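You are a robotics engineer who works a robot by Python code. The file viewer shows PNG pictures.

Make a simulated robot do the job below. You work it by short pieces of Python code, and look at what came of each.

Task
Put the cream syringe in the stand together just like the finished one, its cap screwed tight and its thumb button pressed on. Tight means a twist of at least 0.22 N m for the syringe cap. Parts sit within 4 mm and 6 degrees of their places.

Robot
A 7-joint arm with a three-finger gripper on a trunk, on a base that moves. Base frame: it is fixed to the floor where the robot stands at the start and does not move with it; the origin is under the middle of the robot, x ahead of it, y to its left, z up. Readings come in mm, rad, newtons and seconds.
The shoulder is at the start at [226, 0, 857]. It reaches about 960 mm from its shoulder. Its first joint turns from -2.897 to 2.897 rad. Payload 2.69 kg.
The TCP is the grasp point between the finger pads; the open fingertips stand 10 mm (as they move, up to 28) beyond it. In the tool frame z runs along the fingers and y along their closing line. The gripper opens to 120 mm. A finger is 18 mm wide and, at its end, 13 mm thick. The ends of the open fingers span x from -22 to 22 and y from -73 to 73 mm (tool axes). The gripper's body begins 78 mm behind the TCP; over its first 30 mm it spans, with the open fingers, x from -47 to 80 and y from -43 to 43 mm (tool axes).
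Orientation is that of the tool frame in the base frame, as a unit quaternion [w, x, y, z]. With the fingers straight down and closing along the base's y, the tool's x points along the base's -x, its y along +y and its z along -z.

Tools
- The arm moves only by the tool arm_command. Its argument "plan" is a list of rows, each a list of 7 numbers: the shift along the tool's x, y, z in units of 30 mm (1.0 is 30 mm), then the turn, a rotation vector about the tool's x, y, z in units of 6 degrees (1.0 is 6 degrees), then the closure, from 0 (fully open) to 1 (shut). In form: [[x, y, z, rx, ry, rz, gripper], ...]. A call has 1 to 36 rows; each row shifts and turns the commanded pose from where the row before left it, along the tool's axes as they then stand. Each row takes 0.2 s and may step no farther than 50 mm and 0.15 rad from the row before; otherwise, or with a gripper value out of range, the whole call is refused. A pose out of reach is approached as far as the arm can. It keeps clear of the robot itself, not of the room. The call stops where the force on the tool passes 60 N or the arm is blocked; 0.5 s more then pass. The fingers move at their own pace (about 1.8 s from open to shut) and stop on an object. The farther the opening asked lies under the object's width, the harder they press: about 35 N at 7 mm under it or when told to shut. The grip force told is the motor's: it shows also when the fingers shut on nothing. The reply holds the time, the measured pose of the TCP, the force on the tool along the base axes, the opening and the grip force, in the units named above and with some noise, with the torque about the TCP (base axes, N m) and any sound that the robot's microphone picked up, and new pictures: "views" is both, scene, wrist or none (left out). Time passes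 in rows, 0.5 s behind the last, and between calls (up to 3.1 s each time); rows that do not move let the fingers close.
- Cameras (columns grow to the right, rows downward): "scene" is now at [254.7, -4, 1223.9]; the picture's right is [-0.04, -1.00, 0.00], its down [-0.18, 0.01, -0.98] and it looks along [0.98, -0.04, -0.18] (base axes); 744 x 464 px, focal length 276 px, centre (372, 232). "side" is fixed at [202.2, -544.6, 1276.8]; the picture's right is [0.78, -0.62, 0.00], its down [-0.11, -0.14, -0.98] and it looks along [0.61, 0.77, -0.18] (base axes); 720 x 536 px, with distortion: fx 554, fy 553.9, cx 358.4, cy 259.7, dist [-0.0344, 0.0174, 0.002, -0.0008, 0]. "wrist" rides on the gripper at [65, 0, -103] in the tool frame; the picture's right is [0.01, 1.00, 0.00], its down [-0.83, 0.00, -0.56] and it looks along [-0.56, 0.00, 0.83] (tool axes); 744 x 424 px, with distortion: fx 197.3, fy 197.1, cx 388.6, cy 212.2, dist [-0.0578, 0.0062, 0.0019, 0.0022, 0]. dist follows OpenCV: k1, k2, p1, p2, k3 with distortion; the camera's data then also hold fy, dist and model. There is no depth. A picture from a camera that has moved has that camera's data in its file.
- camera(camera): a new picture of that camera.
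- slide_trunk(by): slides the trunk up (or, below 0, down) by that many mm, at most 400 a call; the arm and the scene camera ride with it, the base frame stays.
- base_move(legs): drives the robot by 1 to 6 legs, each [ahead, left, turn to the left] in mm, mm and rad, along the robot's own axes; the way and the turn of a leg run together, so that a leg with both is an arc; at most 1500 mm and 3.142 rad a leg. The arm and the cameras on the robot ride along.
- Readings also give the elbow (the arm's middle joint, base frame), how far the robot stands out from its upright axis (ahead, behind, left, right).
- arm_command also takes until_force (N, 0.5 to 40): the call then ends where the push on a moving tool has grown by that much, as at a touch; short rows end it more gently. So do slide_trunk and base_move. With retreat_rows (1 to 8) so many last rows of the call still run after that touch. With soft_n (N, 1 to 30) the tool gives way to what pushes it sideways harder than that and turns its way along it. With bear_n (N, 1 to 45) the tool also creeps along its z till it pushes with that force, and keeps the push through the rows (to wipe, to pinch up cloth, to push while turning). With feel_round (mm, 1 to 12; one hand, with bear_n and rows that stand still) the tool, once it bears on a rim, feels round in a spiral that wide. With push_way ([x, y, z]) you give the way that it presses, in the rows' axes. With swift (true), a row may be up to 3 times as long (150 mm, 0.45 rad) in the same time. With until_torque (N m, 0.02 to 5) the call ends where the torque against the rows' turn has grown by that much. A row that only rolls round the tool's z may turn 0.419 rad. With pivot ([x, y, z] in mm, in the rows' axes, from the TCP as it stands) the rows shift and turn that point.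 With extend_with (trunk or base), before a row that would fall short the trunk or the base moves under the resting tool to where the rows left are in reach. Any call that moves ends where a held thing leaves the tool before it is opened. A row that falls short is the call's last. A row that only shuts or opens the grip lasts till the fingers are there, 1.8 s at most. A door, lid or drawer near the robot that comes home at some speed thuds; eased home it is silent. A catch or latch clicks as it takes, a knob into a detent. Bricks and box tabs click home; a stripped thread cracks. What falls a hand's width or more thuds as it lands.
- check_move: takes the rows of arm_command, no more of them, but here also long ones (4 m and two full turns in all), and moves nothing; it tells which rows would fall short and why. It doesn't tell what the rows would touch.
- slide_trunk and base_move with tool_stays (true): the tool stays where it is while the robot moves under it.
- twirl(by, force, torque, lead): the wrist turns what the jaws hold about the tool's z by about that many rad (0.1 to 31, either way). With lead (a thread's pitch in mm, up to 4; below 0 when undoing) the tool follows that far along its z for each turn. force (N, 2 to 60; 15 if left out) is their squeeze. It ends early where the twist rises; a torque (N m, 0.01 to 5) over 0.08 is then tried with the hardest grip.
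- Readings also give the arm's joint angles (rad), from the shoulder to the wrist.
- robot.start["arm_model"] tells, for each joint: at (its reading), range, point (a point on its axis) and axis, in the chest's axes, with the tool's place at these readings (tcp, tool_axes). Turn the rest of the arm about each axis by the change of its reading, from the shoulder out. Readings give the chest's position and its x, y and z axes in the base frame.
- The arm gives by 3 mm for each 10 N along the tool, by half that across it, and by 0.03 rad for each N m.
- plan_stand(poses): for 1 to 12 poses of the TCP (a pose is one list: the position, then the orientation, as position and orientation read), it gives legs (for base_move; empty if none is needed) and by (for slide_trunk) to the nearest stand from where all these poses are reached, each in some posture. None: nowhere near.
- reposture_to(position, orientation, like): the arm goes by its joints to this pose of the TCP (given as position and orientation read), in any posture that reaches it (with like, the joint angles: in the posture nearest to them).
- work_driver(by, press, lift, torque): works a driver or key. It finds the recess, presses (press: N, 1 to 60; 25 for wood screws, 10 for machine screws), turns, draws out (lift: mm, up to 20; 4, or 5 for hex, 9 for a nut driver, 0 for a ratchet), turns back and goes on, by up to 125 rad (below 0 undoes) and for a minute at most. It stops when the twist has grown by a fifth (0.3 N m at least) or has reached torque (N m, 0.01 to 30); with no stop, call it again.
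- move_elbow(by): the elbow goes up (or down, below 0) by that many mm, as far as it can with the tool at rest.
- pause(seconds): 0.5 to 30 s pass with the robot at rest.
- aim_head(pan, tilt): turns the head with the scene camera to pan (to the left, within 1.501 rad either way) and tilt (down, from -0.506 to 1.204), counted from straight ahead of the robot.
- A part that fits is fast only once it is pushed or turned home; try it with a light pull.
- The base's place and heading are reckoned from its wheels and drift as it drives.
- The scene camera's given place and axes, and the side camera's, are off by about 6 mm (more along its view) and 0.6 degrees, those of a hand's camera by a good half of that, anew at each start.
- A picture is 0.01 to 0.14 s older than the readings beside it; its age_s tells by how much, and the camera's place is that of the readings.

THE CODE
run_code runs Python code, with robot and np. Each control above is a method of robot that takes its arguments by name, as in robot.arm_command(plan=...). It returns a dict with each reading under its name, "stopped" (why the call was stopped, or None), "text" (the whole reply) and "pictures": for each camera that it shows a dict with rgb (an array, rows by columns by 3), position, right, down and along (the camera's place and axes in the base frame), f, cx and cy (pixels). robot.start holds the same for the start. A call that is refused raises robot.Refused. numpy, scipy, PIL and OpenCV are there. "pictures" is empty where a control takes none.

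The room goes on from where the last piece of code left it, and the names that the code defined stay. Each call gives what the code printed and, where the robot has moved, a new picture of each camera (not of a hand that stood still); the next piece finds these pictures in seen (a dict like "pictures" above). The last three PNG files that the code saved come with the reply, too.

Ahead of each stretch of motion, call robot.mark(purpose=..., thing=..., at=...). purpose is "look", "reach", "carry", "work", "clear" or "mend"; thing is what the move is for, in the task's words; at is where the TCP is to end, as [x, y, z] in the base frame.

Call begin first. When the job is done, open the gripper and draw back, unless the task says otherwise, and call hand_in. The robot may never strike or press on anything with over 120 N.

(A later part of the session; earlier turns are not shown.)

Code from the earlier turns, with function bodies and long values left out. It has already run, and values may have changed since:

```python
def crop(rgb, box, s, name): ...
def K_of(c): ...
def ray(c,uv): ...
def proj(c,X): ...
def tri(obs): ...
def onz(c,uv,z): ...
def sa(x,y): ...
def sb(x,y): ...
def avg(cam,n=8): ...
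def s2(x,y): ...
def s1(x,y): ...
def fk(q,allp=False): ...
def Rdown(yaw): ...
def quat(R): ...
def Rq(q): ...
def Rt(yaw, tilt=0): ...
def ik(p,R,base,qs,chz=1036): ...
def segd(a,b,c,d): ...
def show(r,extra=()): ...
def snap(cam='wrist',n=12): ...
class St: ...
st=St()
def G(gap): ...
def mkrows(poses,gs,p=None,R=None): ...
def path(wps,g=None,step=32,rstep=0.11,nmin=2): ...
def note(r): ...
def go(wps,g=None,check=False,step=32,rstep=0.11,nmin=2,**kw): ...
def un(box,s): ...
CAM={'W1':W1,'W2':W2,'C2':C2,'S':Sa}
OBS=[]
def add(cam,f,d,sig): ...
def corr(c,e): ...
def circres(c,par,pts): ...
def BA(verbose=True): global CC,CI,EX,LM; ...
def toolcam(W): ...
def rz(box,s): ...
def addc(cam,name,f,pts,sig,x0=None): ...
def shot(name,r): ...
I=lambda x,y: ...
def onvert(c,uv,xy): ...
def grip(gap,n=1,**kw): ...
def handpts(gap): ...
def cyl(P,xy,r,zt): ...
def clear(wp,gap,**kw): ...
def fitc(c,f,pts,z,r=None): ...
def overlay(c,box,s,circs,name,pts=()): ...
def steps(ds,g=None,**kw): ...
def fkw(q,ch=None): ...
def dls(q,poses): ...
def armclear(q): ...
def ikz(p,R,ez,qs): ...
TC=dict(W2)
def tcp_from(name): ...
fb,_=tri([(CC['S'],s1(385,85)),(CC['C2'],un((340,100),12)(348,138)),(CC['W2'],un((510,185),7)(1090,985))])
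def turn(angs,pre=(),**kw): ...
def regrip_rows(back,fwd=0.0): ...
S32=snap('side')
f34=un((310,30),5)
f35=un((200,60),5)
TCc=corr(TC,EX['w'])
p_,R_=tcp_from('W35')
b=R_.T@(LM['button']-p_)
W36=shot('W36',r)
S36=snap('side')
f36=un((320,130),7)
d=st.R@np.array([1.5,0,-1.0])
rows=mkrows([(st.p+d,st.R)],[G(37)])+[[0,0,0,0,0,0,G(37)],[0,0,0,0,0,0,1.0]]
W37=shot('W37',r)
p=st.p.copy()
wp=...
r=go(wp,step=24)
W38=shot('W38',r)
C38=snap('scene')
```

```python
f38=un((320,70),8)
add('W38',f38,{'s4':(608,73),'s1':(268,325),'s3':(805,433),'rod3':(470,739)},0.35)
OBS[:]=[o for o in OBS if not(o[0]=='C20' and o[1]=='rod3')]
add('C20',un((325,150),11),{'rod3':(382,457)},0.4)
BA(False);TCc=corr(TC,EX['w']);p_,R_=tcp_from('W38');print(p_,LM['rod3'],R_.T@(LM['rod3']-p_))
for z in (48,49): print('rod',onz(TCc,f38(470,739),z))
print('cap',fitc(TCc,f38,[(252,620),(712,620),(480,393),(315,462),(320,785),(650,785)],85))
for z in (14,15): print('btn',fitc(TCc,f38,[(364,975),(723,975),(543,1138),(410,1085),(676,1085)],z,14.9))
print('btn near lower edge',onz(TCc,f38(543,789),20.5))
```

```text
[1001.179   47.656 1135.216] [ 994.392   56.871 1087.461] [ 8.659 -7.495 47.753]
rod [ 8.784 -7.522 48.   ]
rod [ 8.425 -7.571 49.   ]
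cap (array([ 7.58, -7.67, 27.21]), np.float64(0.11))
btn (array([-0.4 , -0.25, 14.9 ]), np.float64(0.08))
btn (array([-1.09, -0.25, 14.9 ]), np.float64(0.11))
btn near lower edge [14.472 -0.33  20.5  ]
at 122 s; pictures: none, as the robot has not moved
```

```python
r=go([(st.p+st.R@np.array([9.0,-7.3,13.0]),st.R)],step=7)
W39=shot('W39',r);C39=snap('scene');CAM.pop('W39')
crop(W39['rgb'],(320,70,460,230),8,'a.png')
crop(C39['rgb'],(325,150,395,270),11,'b.png')
print(fkw(st.q)[0])
```

```text
{'stopped': None, 'time_s': 122.8, 'position': [993.2, 56.0, 1121.6], 'orientation': [0.001, 0.734, 0.679, -0.002], 'wrist_force': [0.0, 0.4, 0.2], 'torque': [0.01, 0.02, 0.03], 'finger_gap': 29.0, 'finger_force': 34.6, 'joint angles': [0.757, 2.004, -1.108, 1.588, -1.087, 1.981, -0.466], 'chest position': [447.4, -3.5, 1032.3], 'elbow': [797.8, -208.9, 1199.0]}
{"joints allow a turn about the tool's z of": [3.491, -2.443]}
meas-cmd [-1.3 -0.6  0.6] deg [-0.24  0.09  0.54]
[ 993.917   56.71  1120.679]
at 123 s; pictures: scene, wrist, side, a.png, b.png
```

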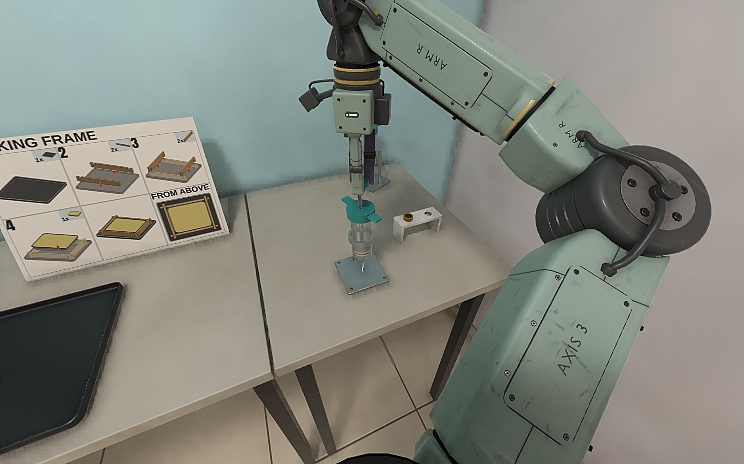

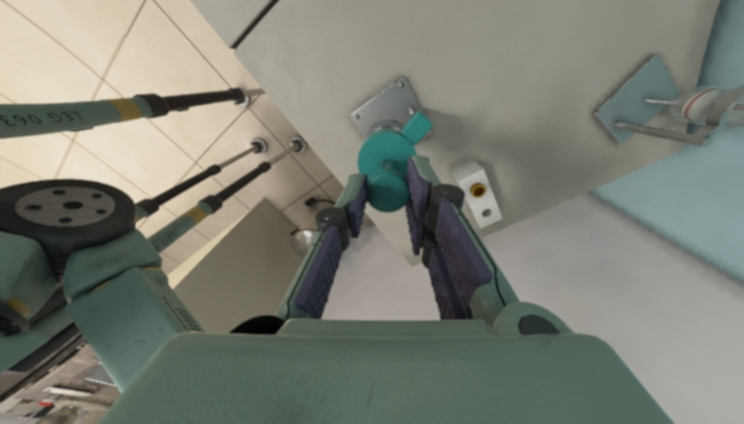

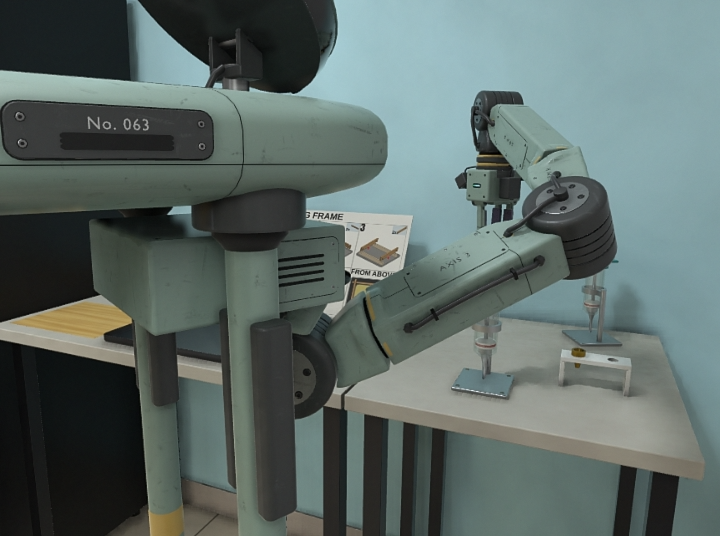

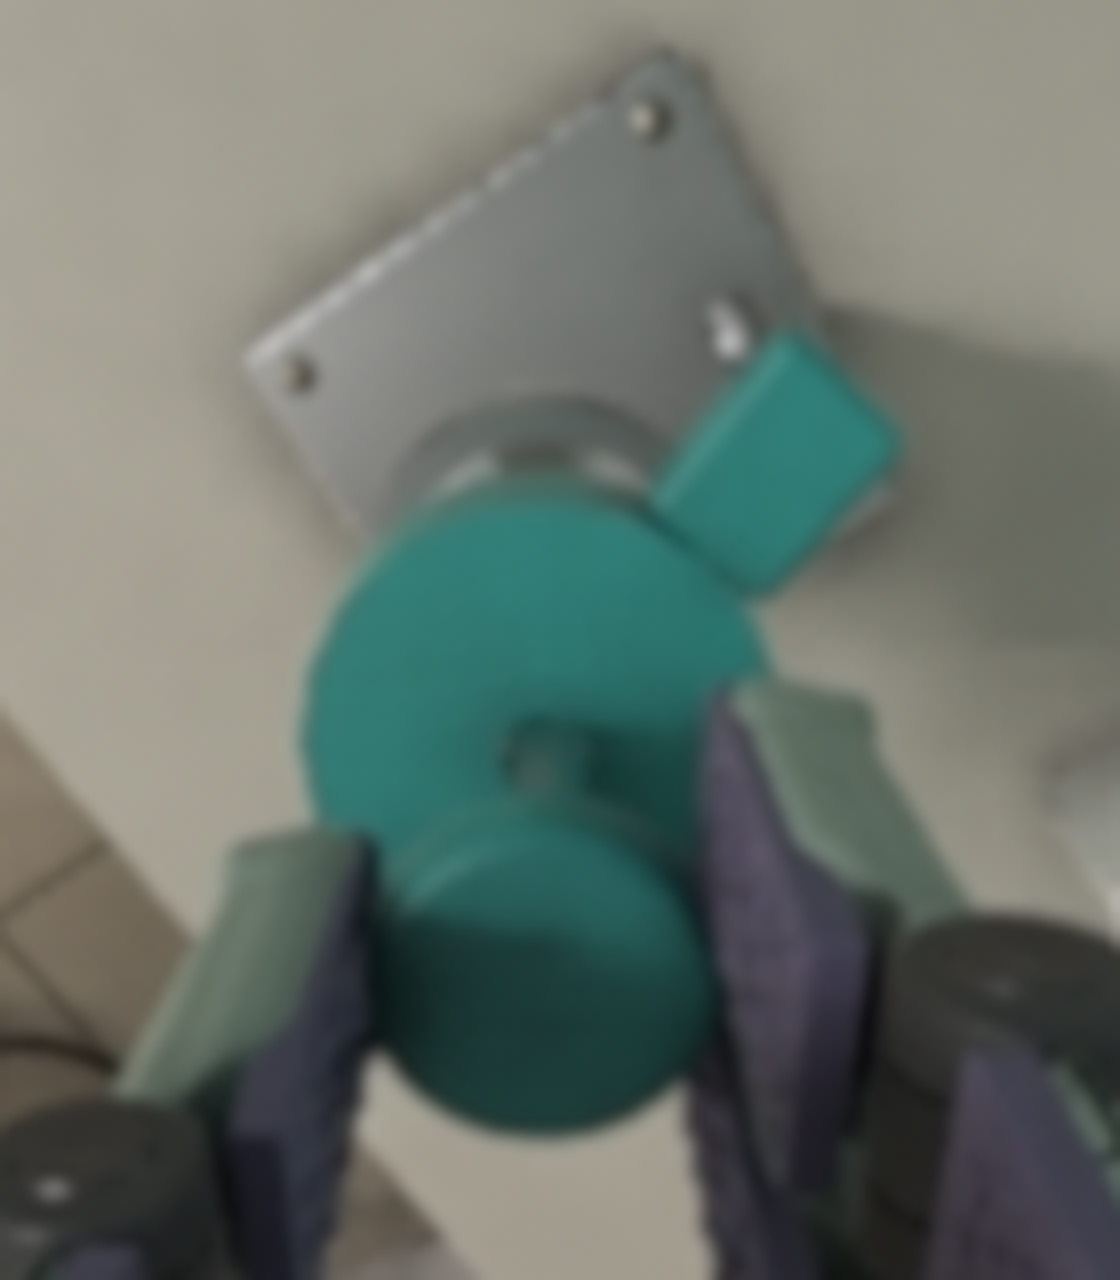

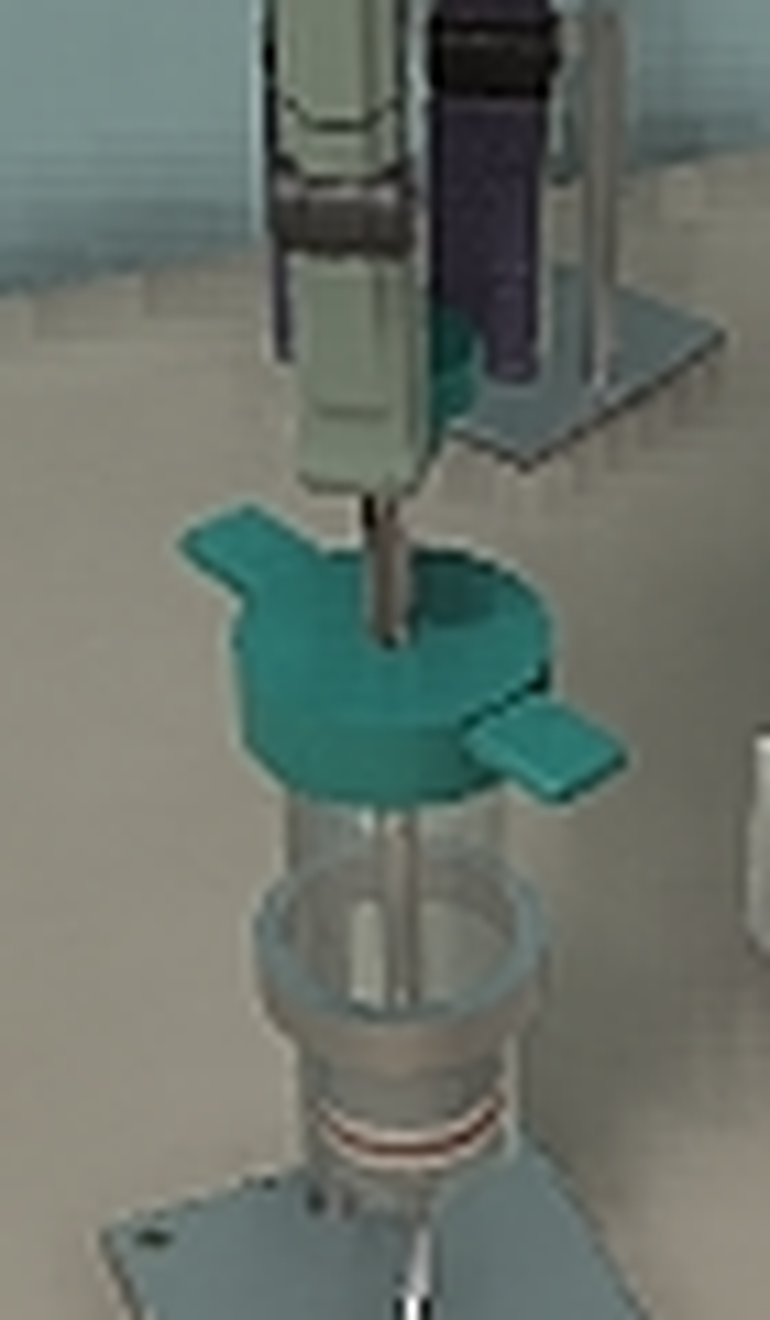

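```python
cc,e=fitc(TCc,f38,[(301,745),(543,500),(370,572),(762,640),(318,822),(776,680)],71.6,27.2);print(cc,e)
dx=np.clip(cc[:2]-np.array([-1.42,-0.39]),-1,1);print(dx)
robot.mark(purpose='work',thing='press the thumb button onto the rod',at=[994,56,1110])
d0=st.R@np.array([dx[0],dx[1],1.0])
r=steps([d0]+[[0,0,-1.1]]*13,until_force=6)
W40=snap();C40=snap('scene')
crop(W40['rgb'],(320,70,460,230),8,'a.png')
crop(C40['rgb'],(325,150,395,270),11,'b.png')
print(fkw(st.q)[0]);print(r['text'][-300:])
```

```text
[-0.94 -0.66 27.21] 0.26
[ 0.48 -0.27]
{'stopped': "stopped in row 14: the force on the tool changed by as much as was asked; the commanded pose now lies on the row's line, as far along as the tool got", 'time_s': 126.2, 'position': [993.2, 57.3, 1108.5], 'orientation': [0.0, 0.734, 0.679, -0.001], 'wrist_force': [-0.7, -0.3, 1.4], 'torque': [0.0, -0.01, 0.01], 'finger_gap': 29.0, 'finger_force': 35.0, 'joint angles': [0.764, 1.986, -1.117, 1.616, -1.098, 1.963, -0.459], 'chest position': [447.3, -3.5, 1032.2], 'elbow': [797.6, -206.5, 1192.4]}
{"joints allow a turn about the tool's z of": [3.491, -2.443], 'heard': 'snap', 'stopped in row 14': "the force on the tool changed by as much as was asked; the commanded pose now lies on the row's line, as far along as the tool got"}
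meas-cmd [0. 0. 0.] deg [-0.08  0.08  0.54]
[ 994.356   56.944 1108.775]
position: [447.3, -3.5, 1032.2]
chest axes: [[1.0, -0.0099, 0.0001], [0.0099, 1.0, 0.0], [-0.0001, 0.0, 1.0]]
head pan, tilt: [0.101, 0.7]
heard: snap
stopped in row 14: the force on the tool changed by as much as was asked; the commanded pose now lies on the row's line, as far along as the tool got
at 126 s; pictures: scene, wrist, side, a.png, b.png
```

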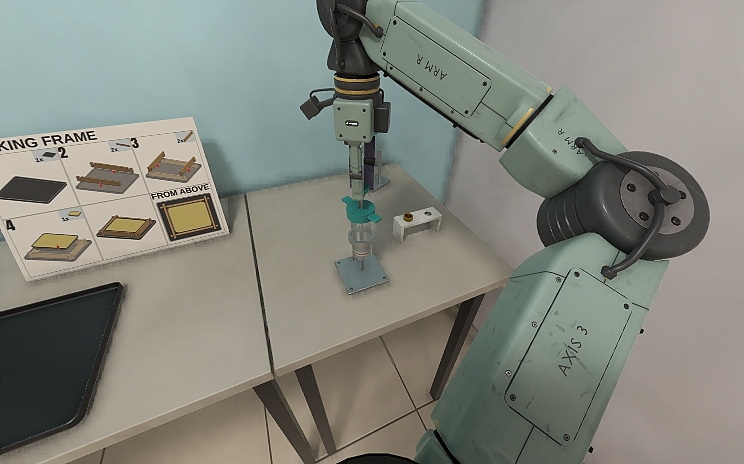

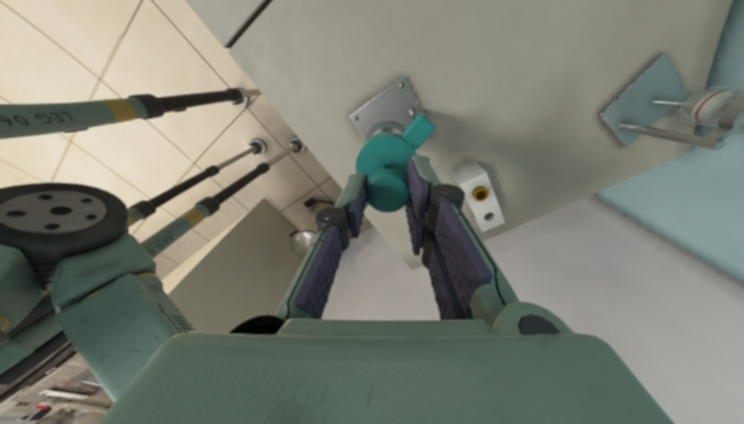

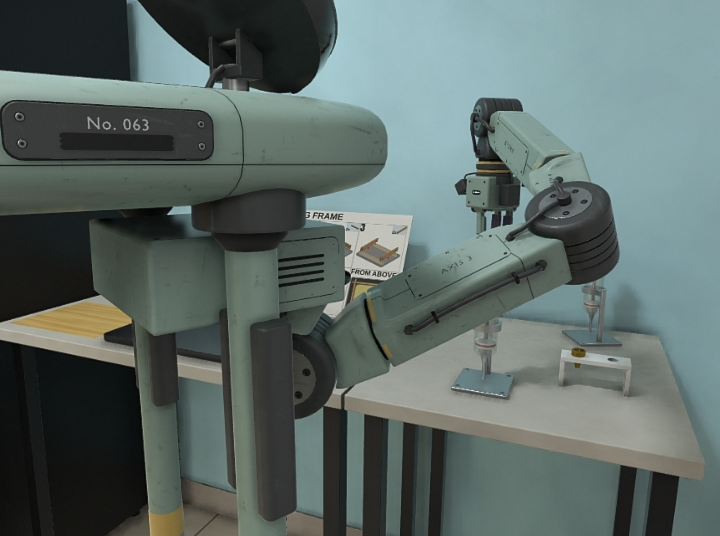

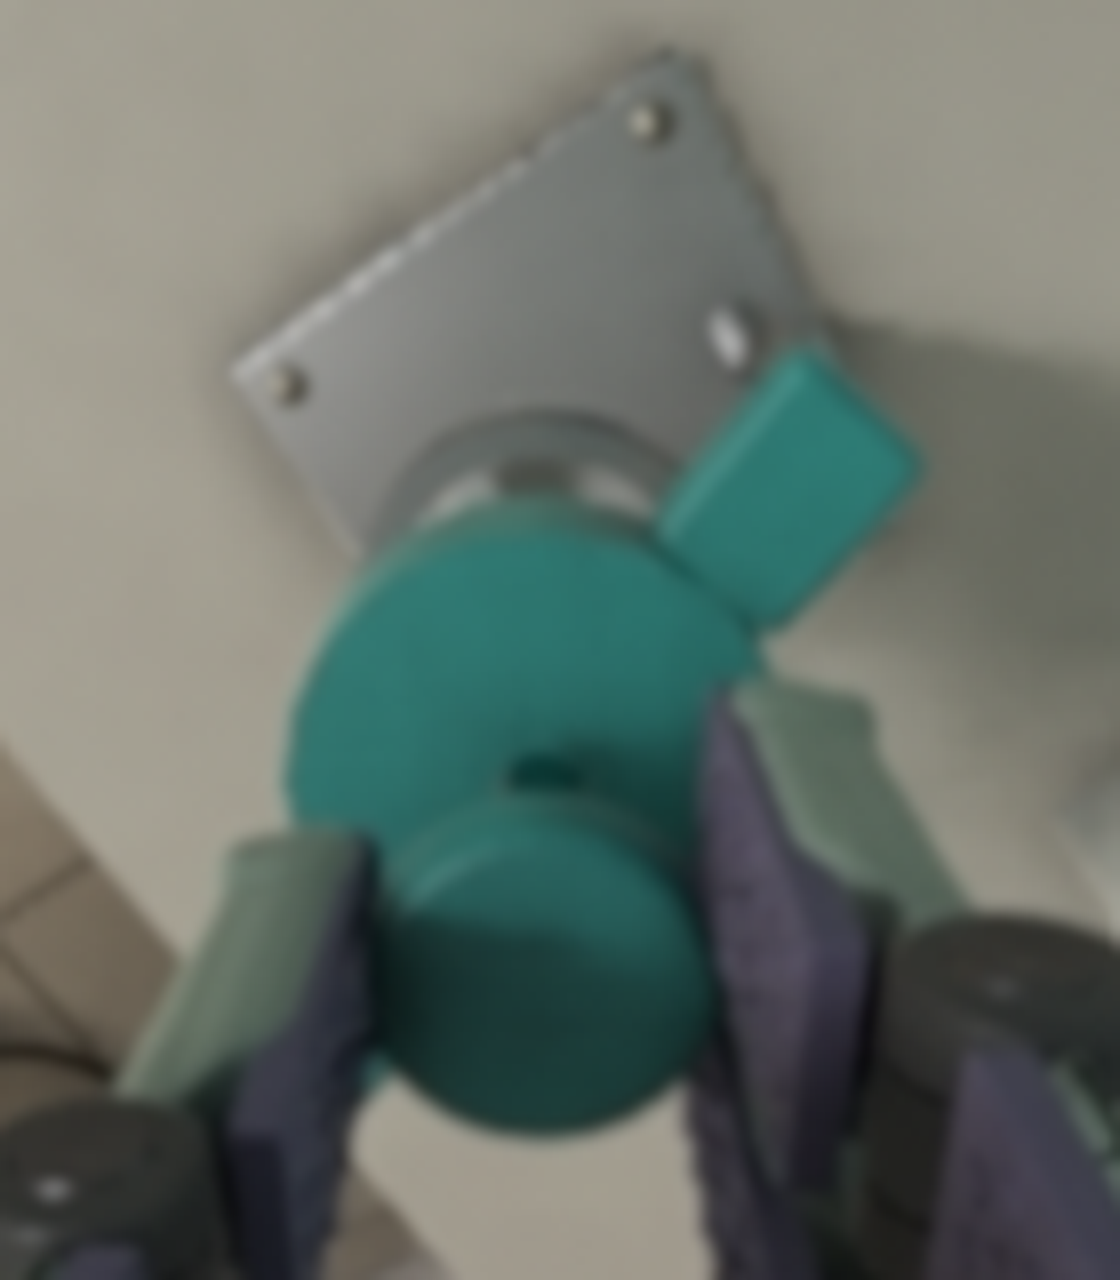

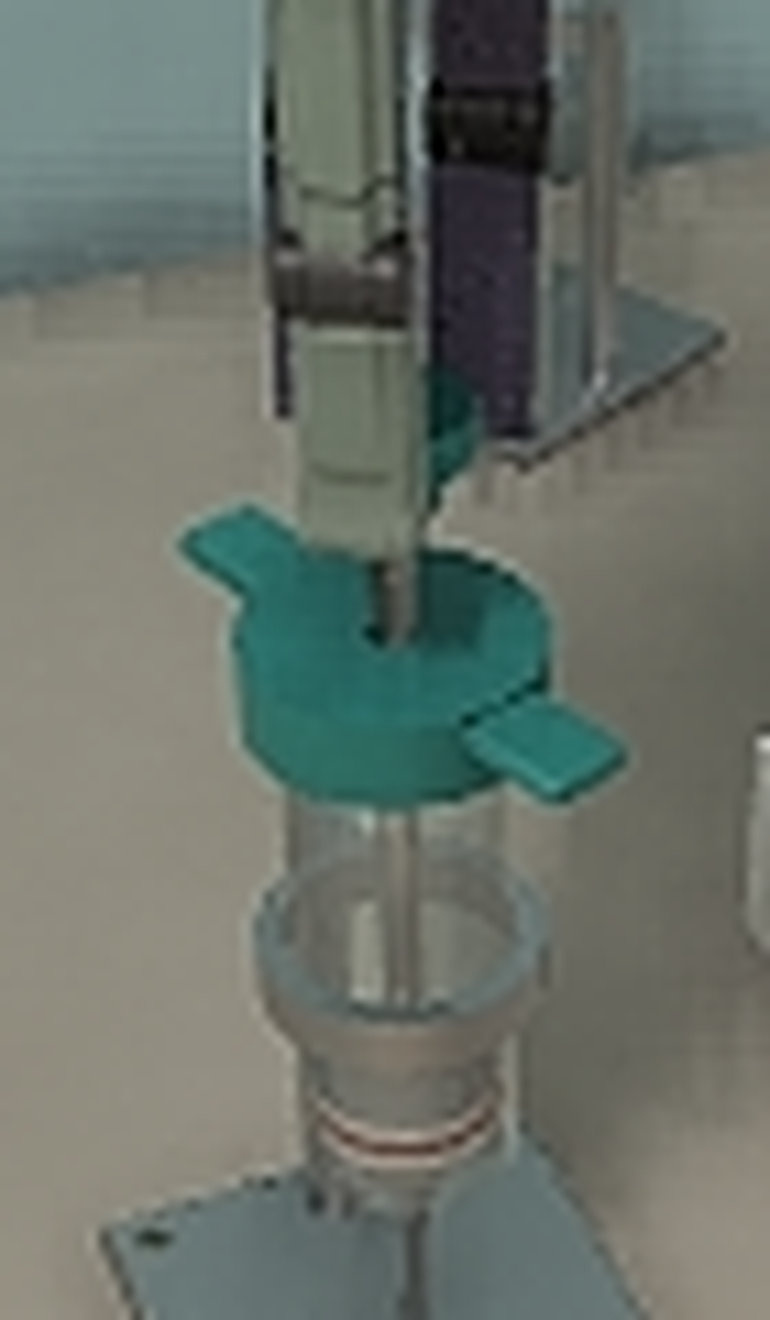

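```python
S40=snap('side')
r=robot.arm_command(plan=[[0,0,0,0,0,0,1.0]]*4,bear_n=15);note(r);print(fkw(st.q)[0])
zhome=r['position'][2];st.p=np.array(r['position'])
r=steps([[0,0,2.5]]*4)
print(fkw(st.q)[0])
S41=snap('side');C41=snap('scene')
crop(np.hstack([S['rgb'][310:400,460:515] for S in (S32,S40,S41)]),(0,0,165,90),9,'a.png')
crop(np.hstack([S['rgb'][170:280,335:390] for S in (C40,C41)]),(0,0,110,110),10,'b.png')
```

```text
{'stopped': None, 'time_s': 127.3, 'position': [992.8, 57.6, 1108.0], 'orientation': [0.001, 0.734, 0.679, 0.002], 'wrist_force': [-0.2, -0.6, 15.7], 'torque': [-0.03, 0.0, -0.02], 'finger_gap': 29.0, 'finger_force': 34.5, 'joint angles': [0.764, 1.984, -1.119, 1.62, -1.101, 1.96, -0.457], 'chest position': [446.4, -3.1, 1032.4], 'elbow': [801.8, -208.1, 1192.9]}
{'mean force': [0.03, -0.46, 11.44], "joints allow a turn about the tool's z of": [3.491, -2.443]}
meas-cmd [-0.4  0.3 -0.5] deg [ 0.07 -0.25  0.54]
[ 993.78    57.701 1107.217]
{'stopped': None, 'time_s': 128.4, 'position': [993.8, 56.7, 1112.0], 'orientation': [0.0, 0.734, 0.679, 0.0], 'wrist_force': [-0.1, 0.3, -0.5], 'torque': [0.01, 0.0, 0.03], 'finger_gap': 29.0, 'finger_force': 35.3, 'joint angles': [0.763, 1.991, -1.115, 1.606, -1.094, 1.969, -0.461], 'chest position': [446.3, -4.9, 1032.3], 'elbow': [797.3, -206.8, 1195.4]}
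{"joints allow a turn about the tool's z of": [3.491, -2.443]}
meas-cmd [ 1.  -0.9 -6. ] deg [0.   0.   0.54]
[ 993.513   54.629 1112.295]
at 128 s; pictures: scene, wrist, side, a.png, b.png
```

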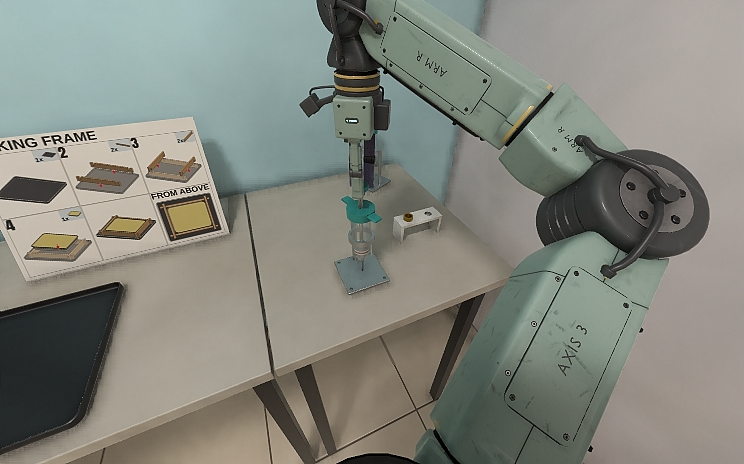

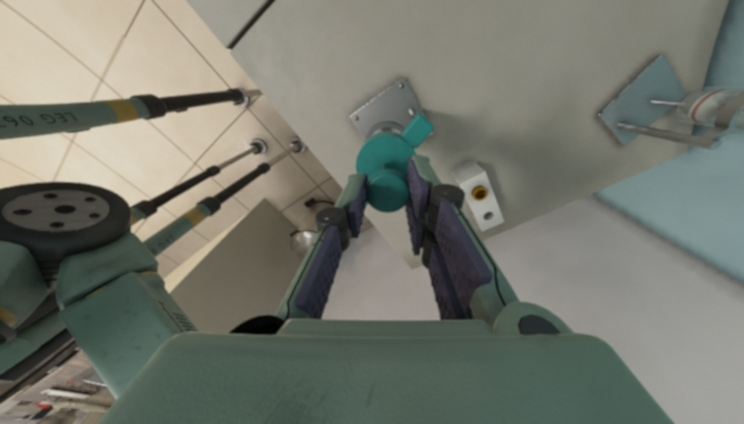

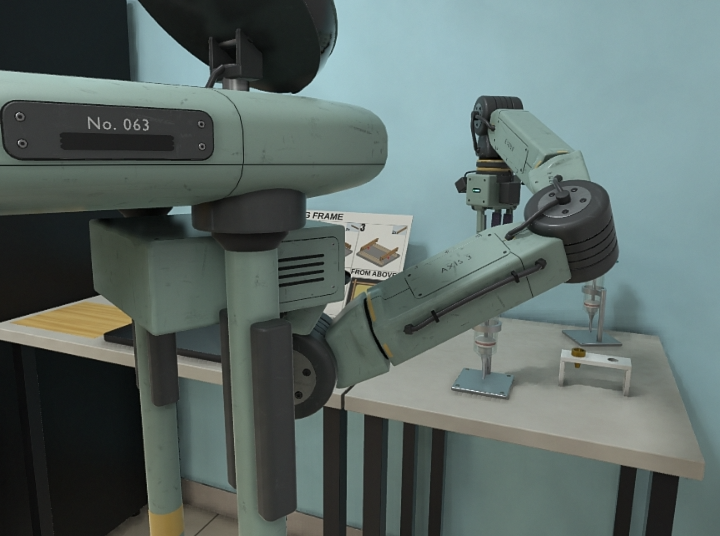

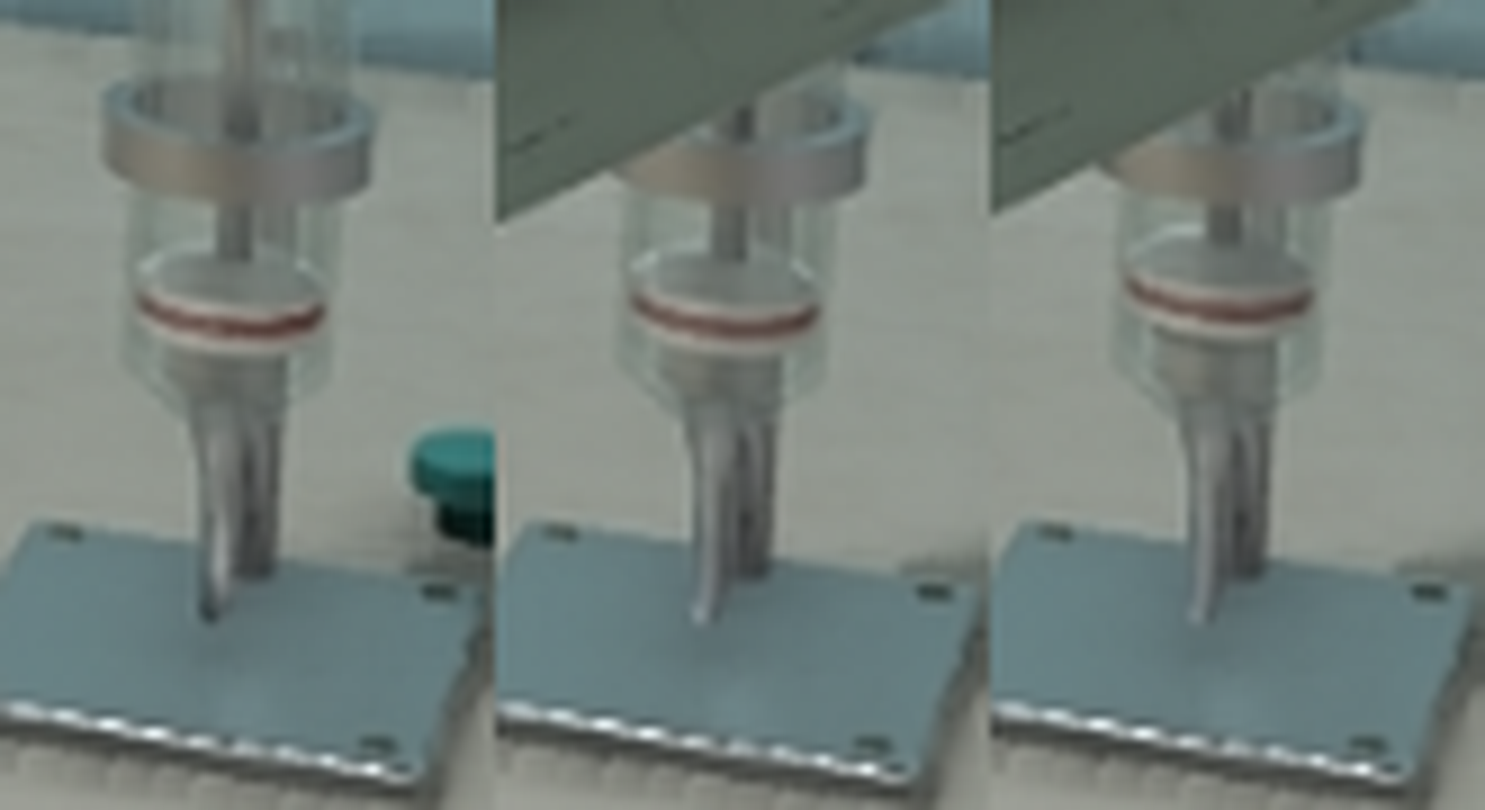

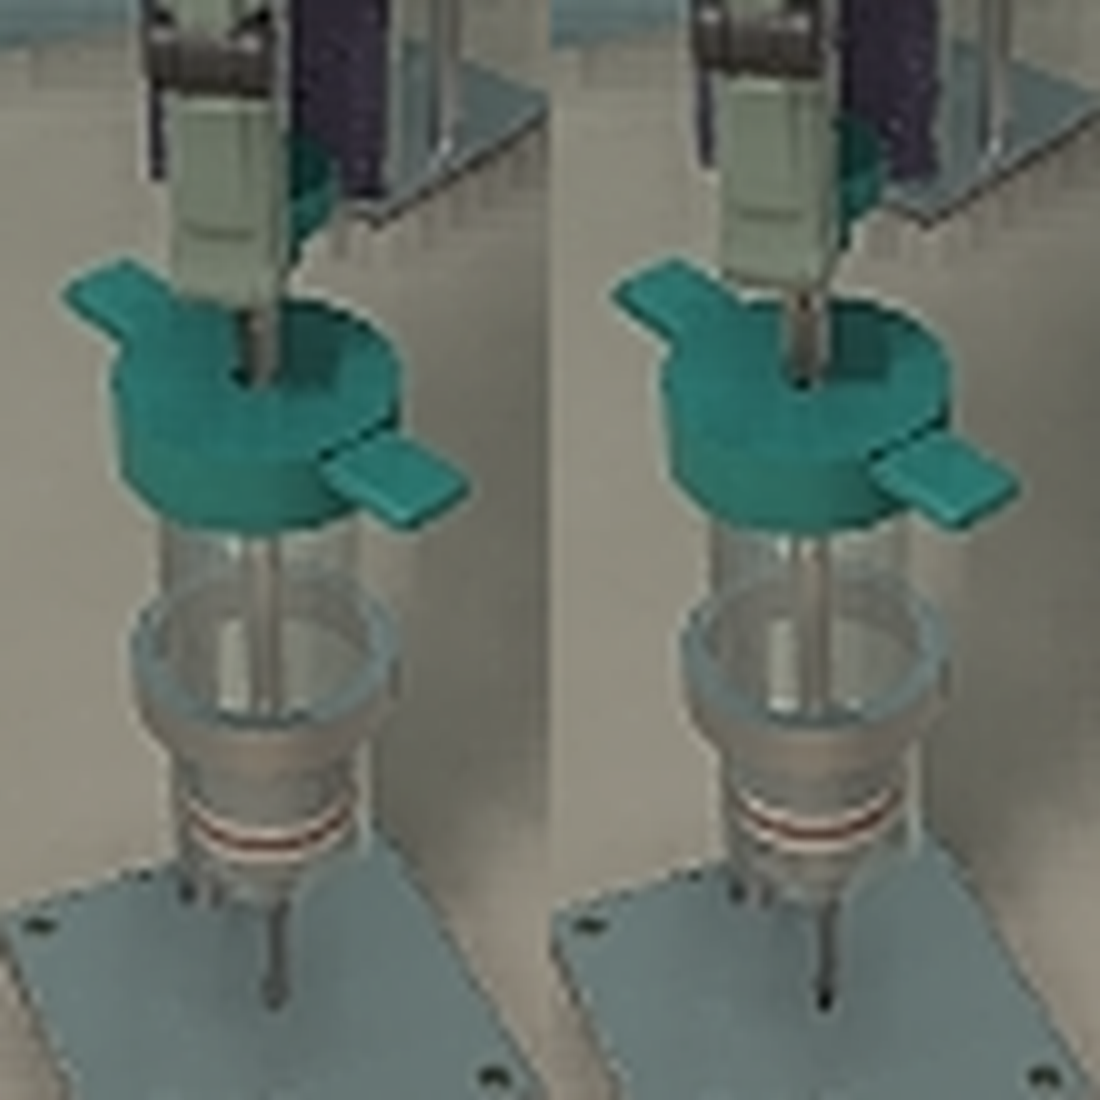

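```python
st.p=st.mp.copy()
robot.mark(purpose='work',thing='push the plunger back to the bottom',at=[994,56,1108])
r=steps([[0,0,-1.2]]*5,until_force=4)
st.p=st.mp.copy()
robot.mark(purpose='clear',thing='finished cream syringe',at=[900,190,1150])
r=grip(55)
wp=[(st.p+[0,4,26],st.R),(np.array([900,190,1150.]),Rt(-75))]
go(wp,g=0,check=True,step=26)
r=go(wp,g=0,step=26)
S42=snap('side');C42=snap('scene');W42=snap()
crop(S42['rgb'],(440,230,640,410),6,'a.png')
crop(C42['rgb'],(315,100,455,300),6,'b.png')
```

```text
{'stopped': "stopped in row 5: the force on the tool changed by as much as was asked; the commanded pose now lies on the row's line, as far along as the tool got", 'time_s': 130.0, 'position': [993.7, 56.9, 1109.5], 'orientation': [0.0, 0.734, 0.679, 0.0], 'wrist_force': [1.2, -0.7, 0.5], 'torque': [-0.02, -0.02, 0.0], 'finger_gap': 29.0, 'finger_force': 35.0, 'joint angles': [0.763, 1.986, -1.119, 1.614, -1.098, 1.963, -0.459], 'chest position': [446.3, -4.9, 1032.4], 'elbow': [801.5, -207.9, 1191.2]}
{"joints allow a turn about the tool's z of": [3.491, -2.443], 'stopped in row 5': "the force on the tool changed by as much as was asked; the commanded pose now lies on the row's line, as far along as the tool got"}
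meas-cmd [0. 0. 0.] deg [0.   0.   0.54]
{'stopped': None, 'time_s': 130.7, 'position': [993.8, 56.9, 1109.6], 'orientation': [0.0, 0.734, 0.679, 0.0], 'wrist_force': [0.2, 0.1, -0.2], 'torque': [-0.01, -0.02, -0.02], 'finger_gap': 55.2, 'finger_force': 0.1, 'joint angles': [0.763, 1.988, -1.119, 1.614, -1.098, 1.963, -0.459], 'chest position': [446.3, -4.9, 1032.4], 'elbow': [801.5, -207.9, 1191.2]}
{'mean force': [-0.1, -0.31, 0.3], "joints allow a turn about the tool's z of": [3.491, -2.443]}
meas-cmd [0.1 0.  0.1] deg [0.   0.   0.54]
9 every row is in reach
{'stopped': None, 'time_s': 133.0, 'position': [899.1, 189.5, 1149.5], 'orientation': [0.001, 0.607, 0.795, -0.002], 'wrist_force': [-0.2, 0.1, 0.0], 'torque': [0.0, 0.0, -0.03], 'finger_gap': 119.8, 'finger_force': 0.0, 'joint angles': [0.508, 2.105, -1.049, 1.672, -0.937, 1.96, -0.412], 'chest position': [446.3, -5.1, 1032.4], 'elbow': [822.7, -126.9, 1229.2]}
{"joints allow a turn about the tool's z of": [3.316, -2.618]}
meas-cmd [-0.9 -0.5 -0.5] deg [-0.25  0.05  0.27]
at 133 s; pictures: scene, wrist, side, a.png, b.png
```

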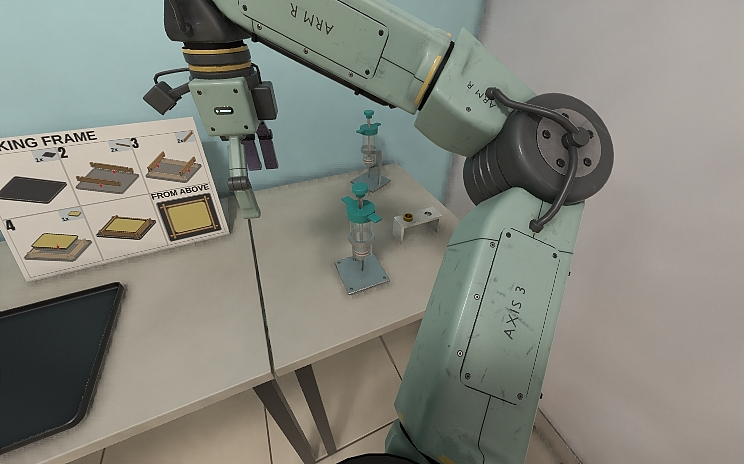

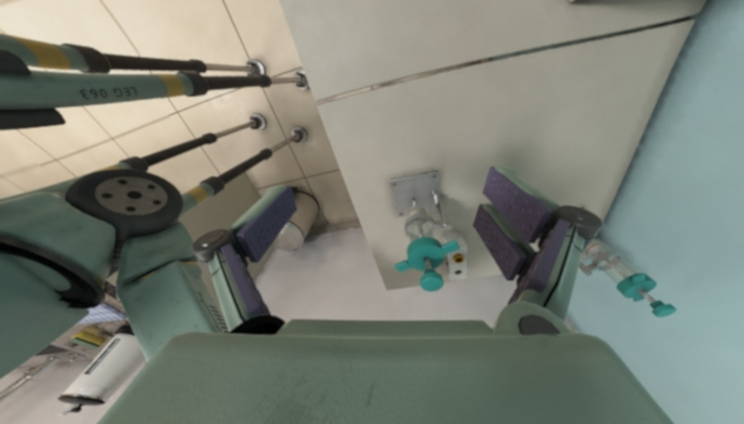

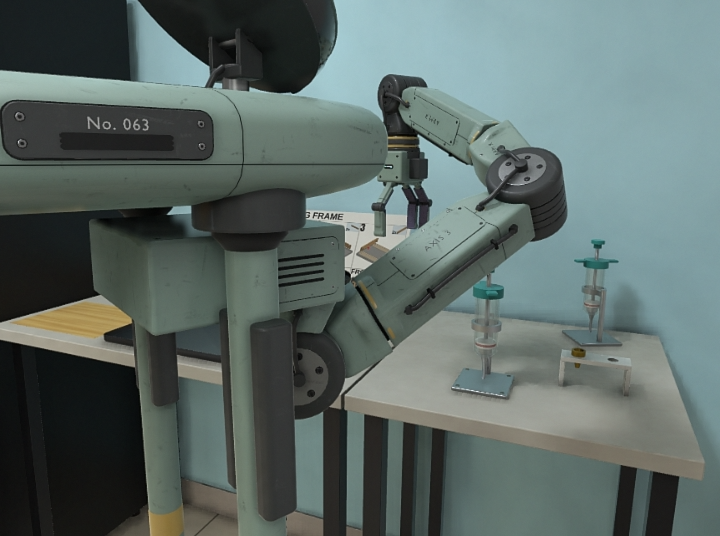

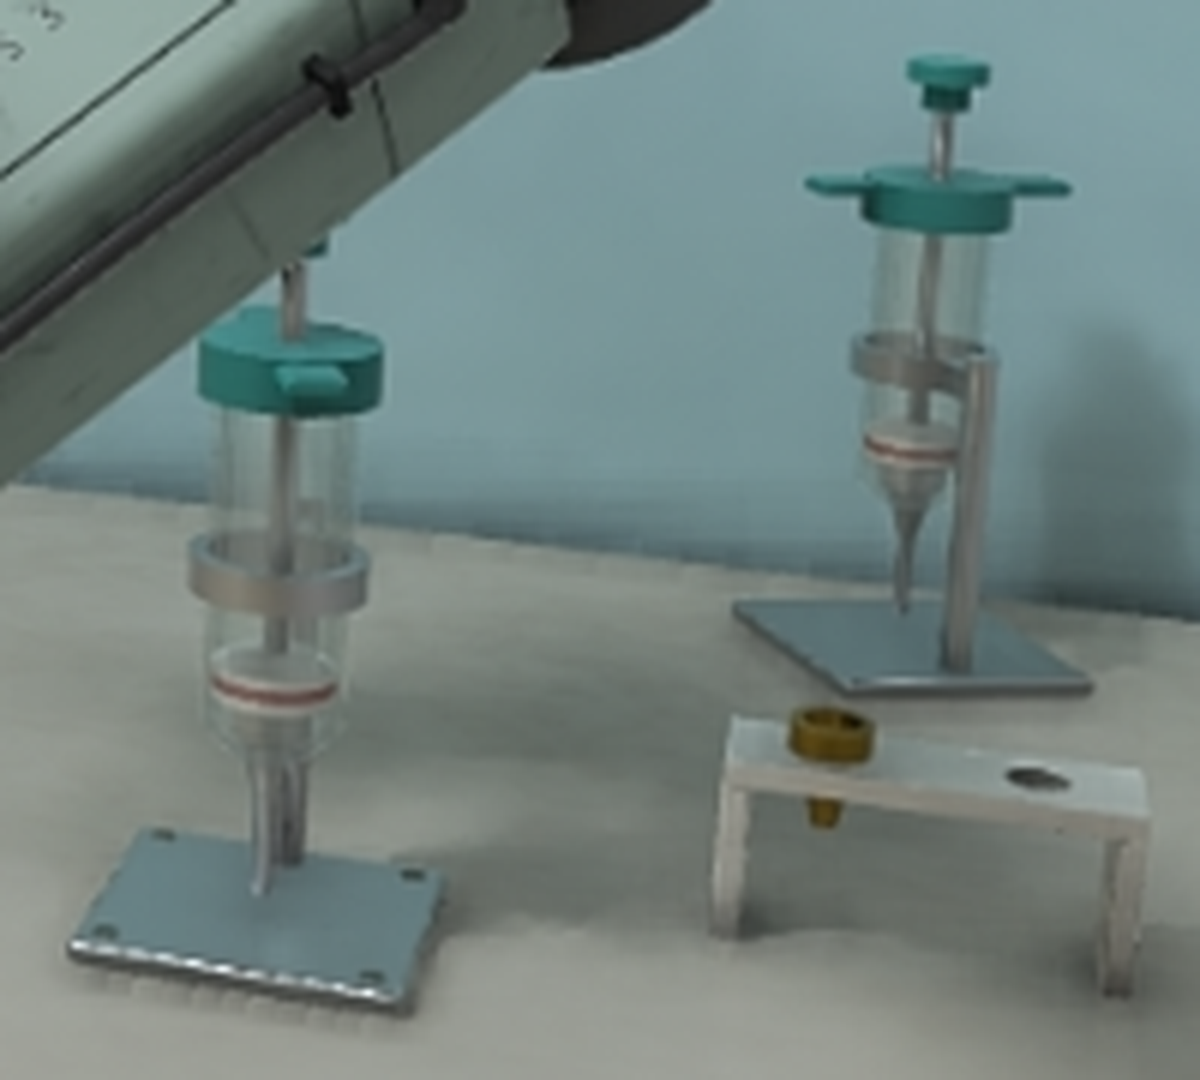

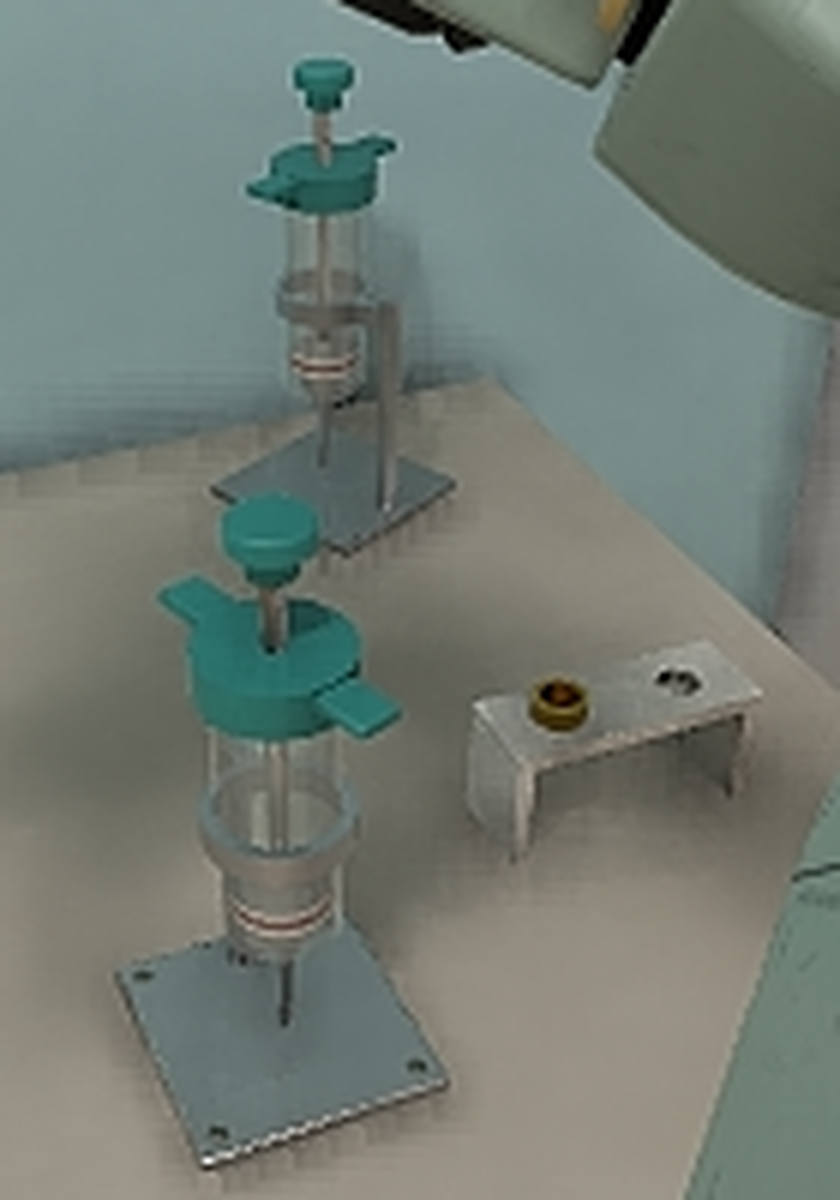

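```python
fz=un((440,230),6);S=CC['S']
def zs(xy,d):
    xy=np.array(xy);u=xy-S['position'][:2];u/=np.linalg.norm(u)
    return {k:round(float(onvert(S,fz(*uv),xy-r_*u)[2]),1) for k,(uv,r_) in d.items()}
print('new     ',zs((993.8,56.3),{'tip':((259,897),0),'seal':((272,696),19),'ring':((278,617),27),'cap bottom':((290,415),27.5),'button bottom':((308,258),8)}))
print('finished',zs(fb[:2],{'tip':((903,614),0),'seal':((912,454),19),'ring':((905,386),25),'cap bottom':((937,234),27.5),'button bottom':((946,112),8)}))
```

```text
new      {'tip': 874.2, 'seal': 946.0, 'ring': 973.3, 'cap bottom': 1035.0, 'button bottom': 1077.9}
finished {'tip': 872.6, 'seal': 942.6, 'ring': 970.6, 'cap bottom': 1031.3, 'button bottom': 1075.3}
at 133 s; pictures: none, as the robot has not moved
```

Request:
hand_in()

```text
Handed in.
```

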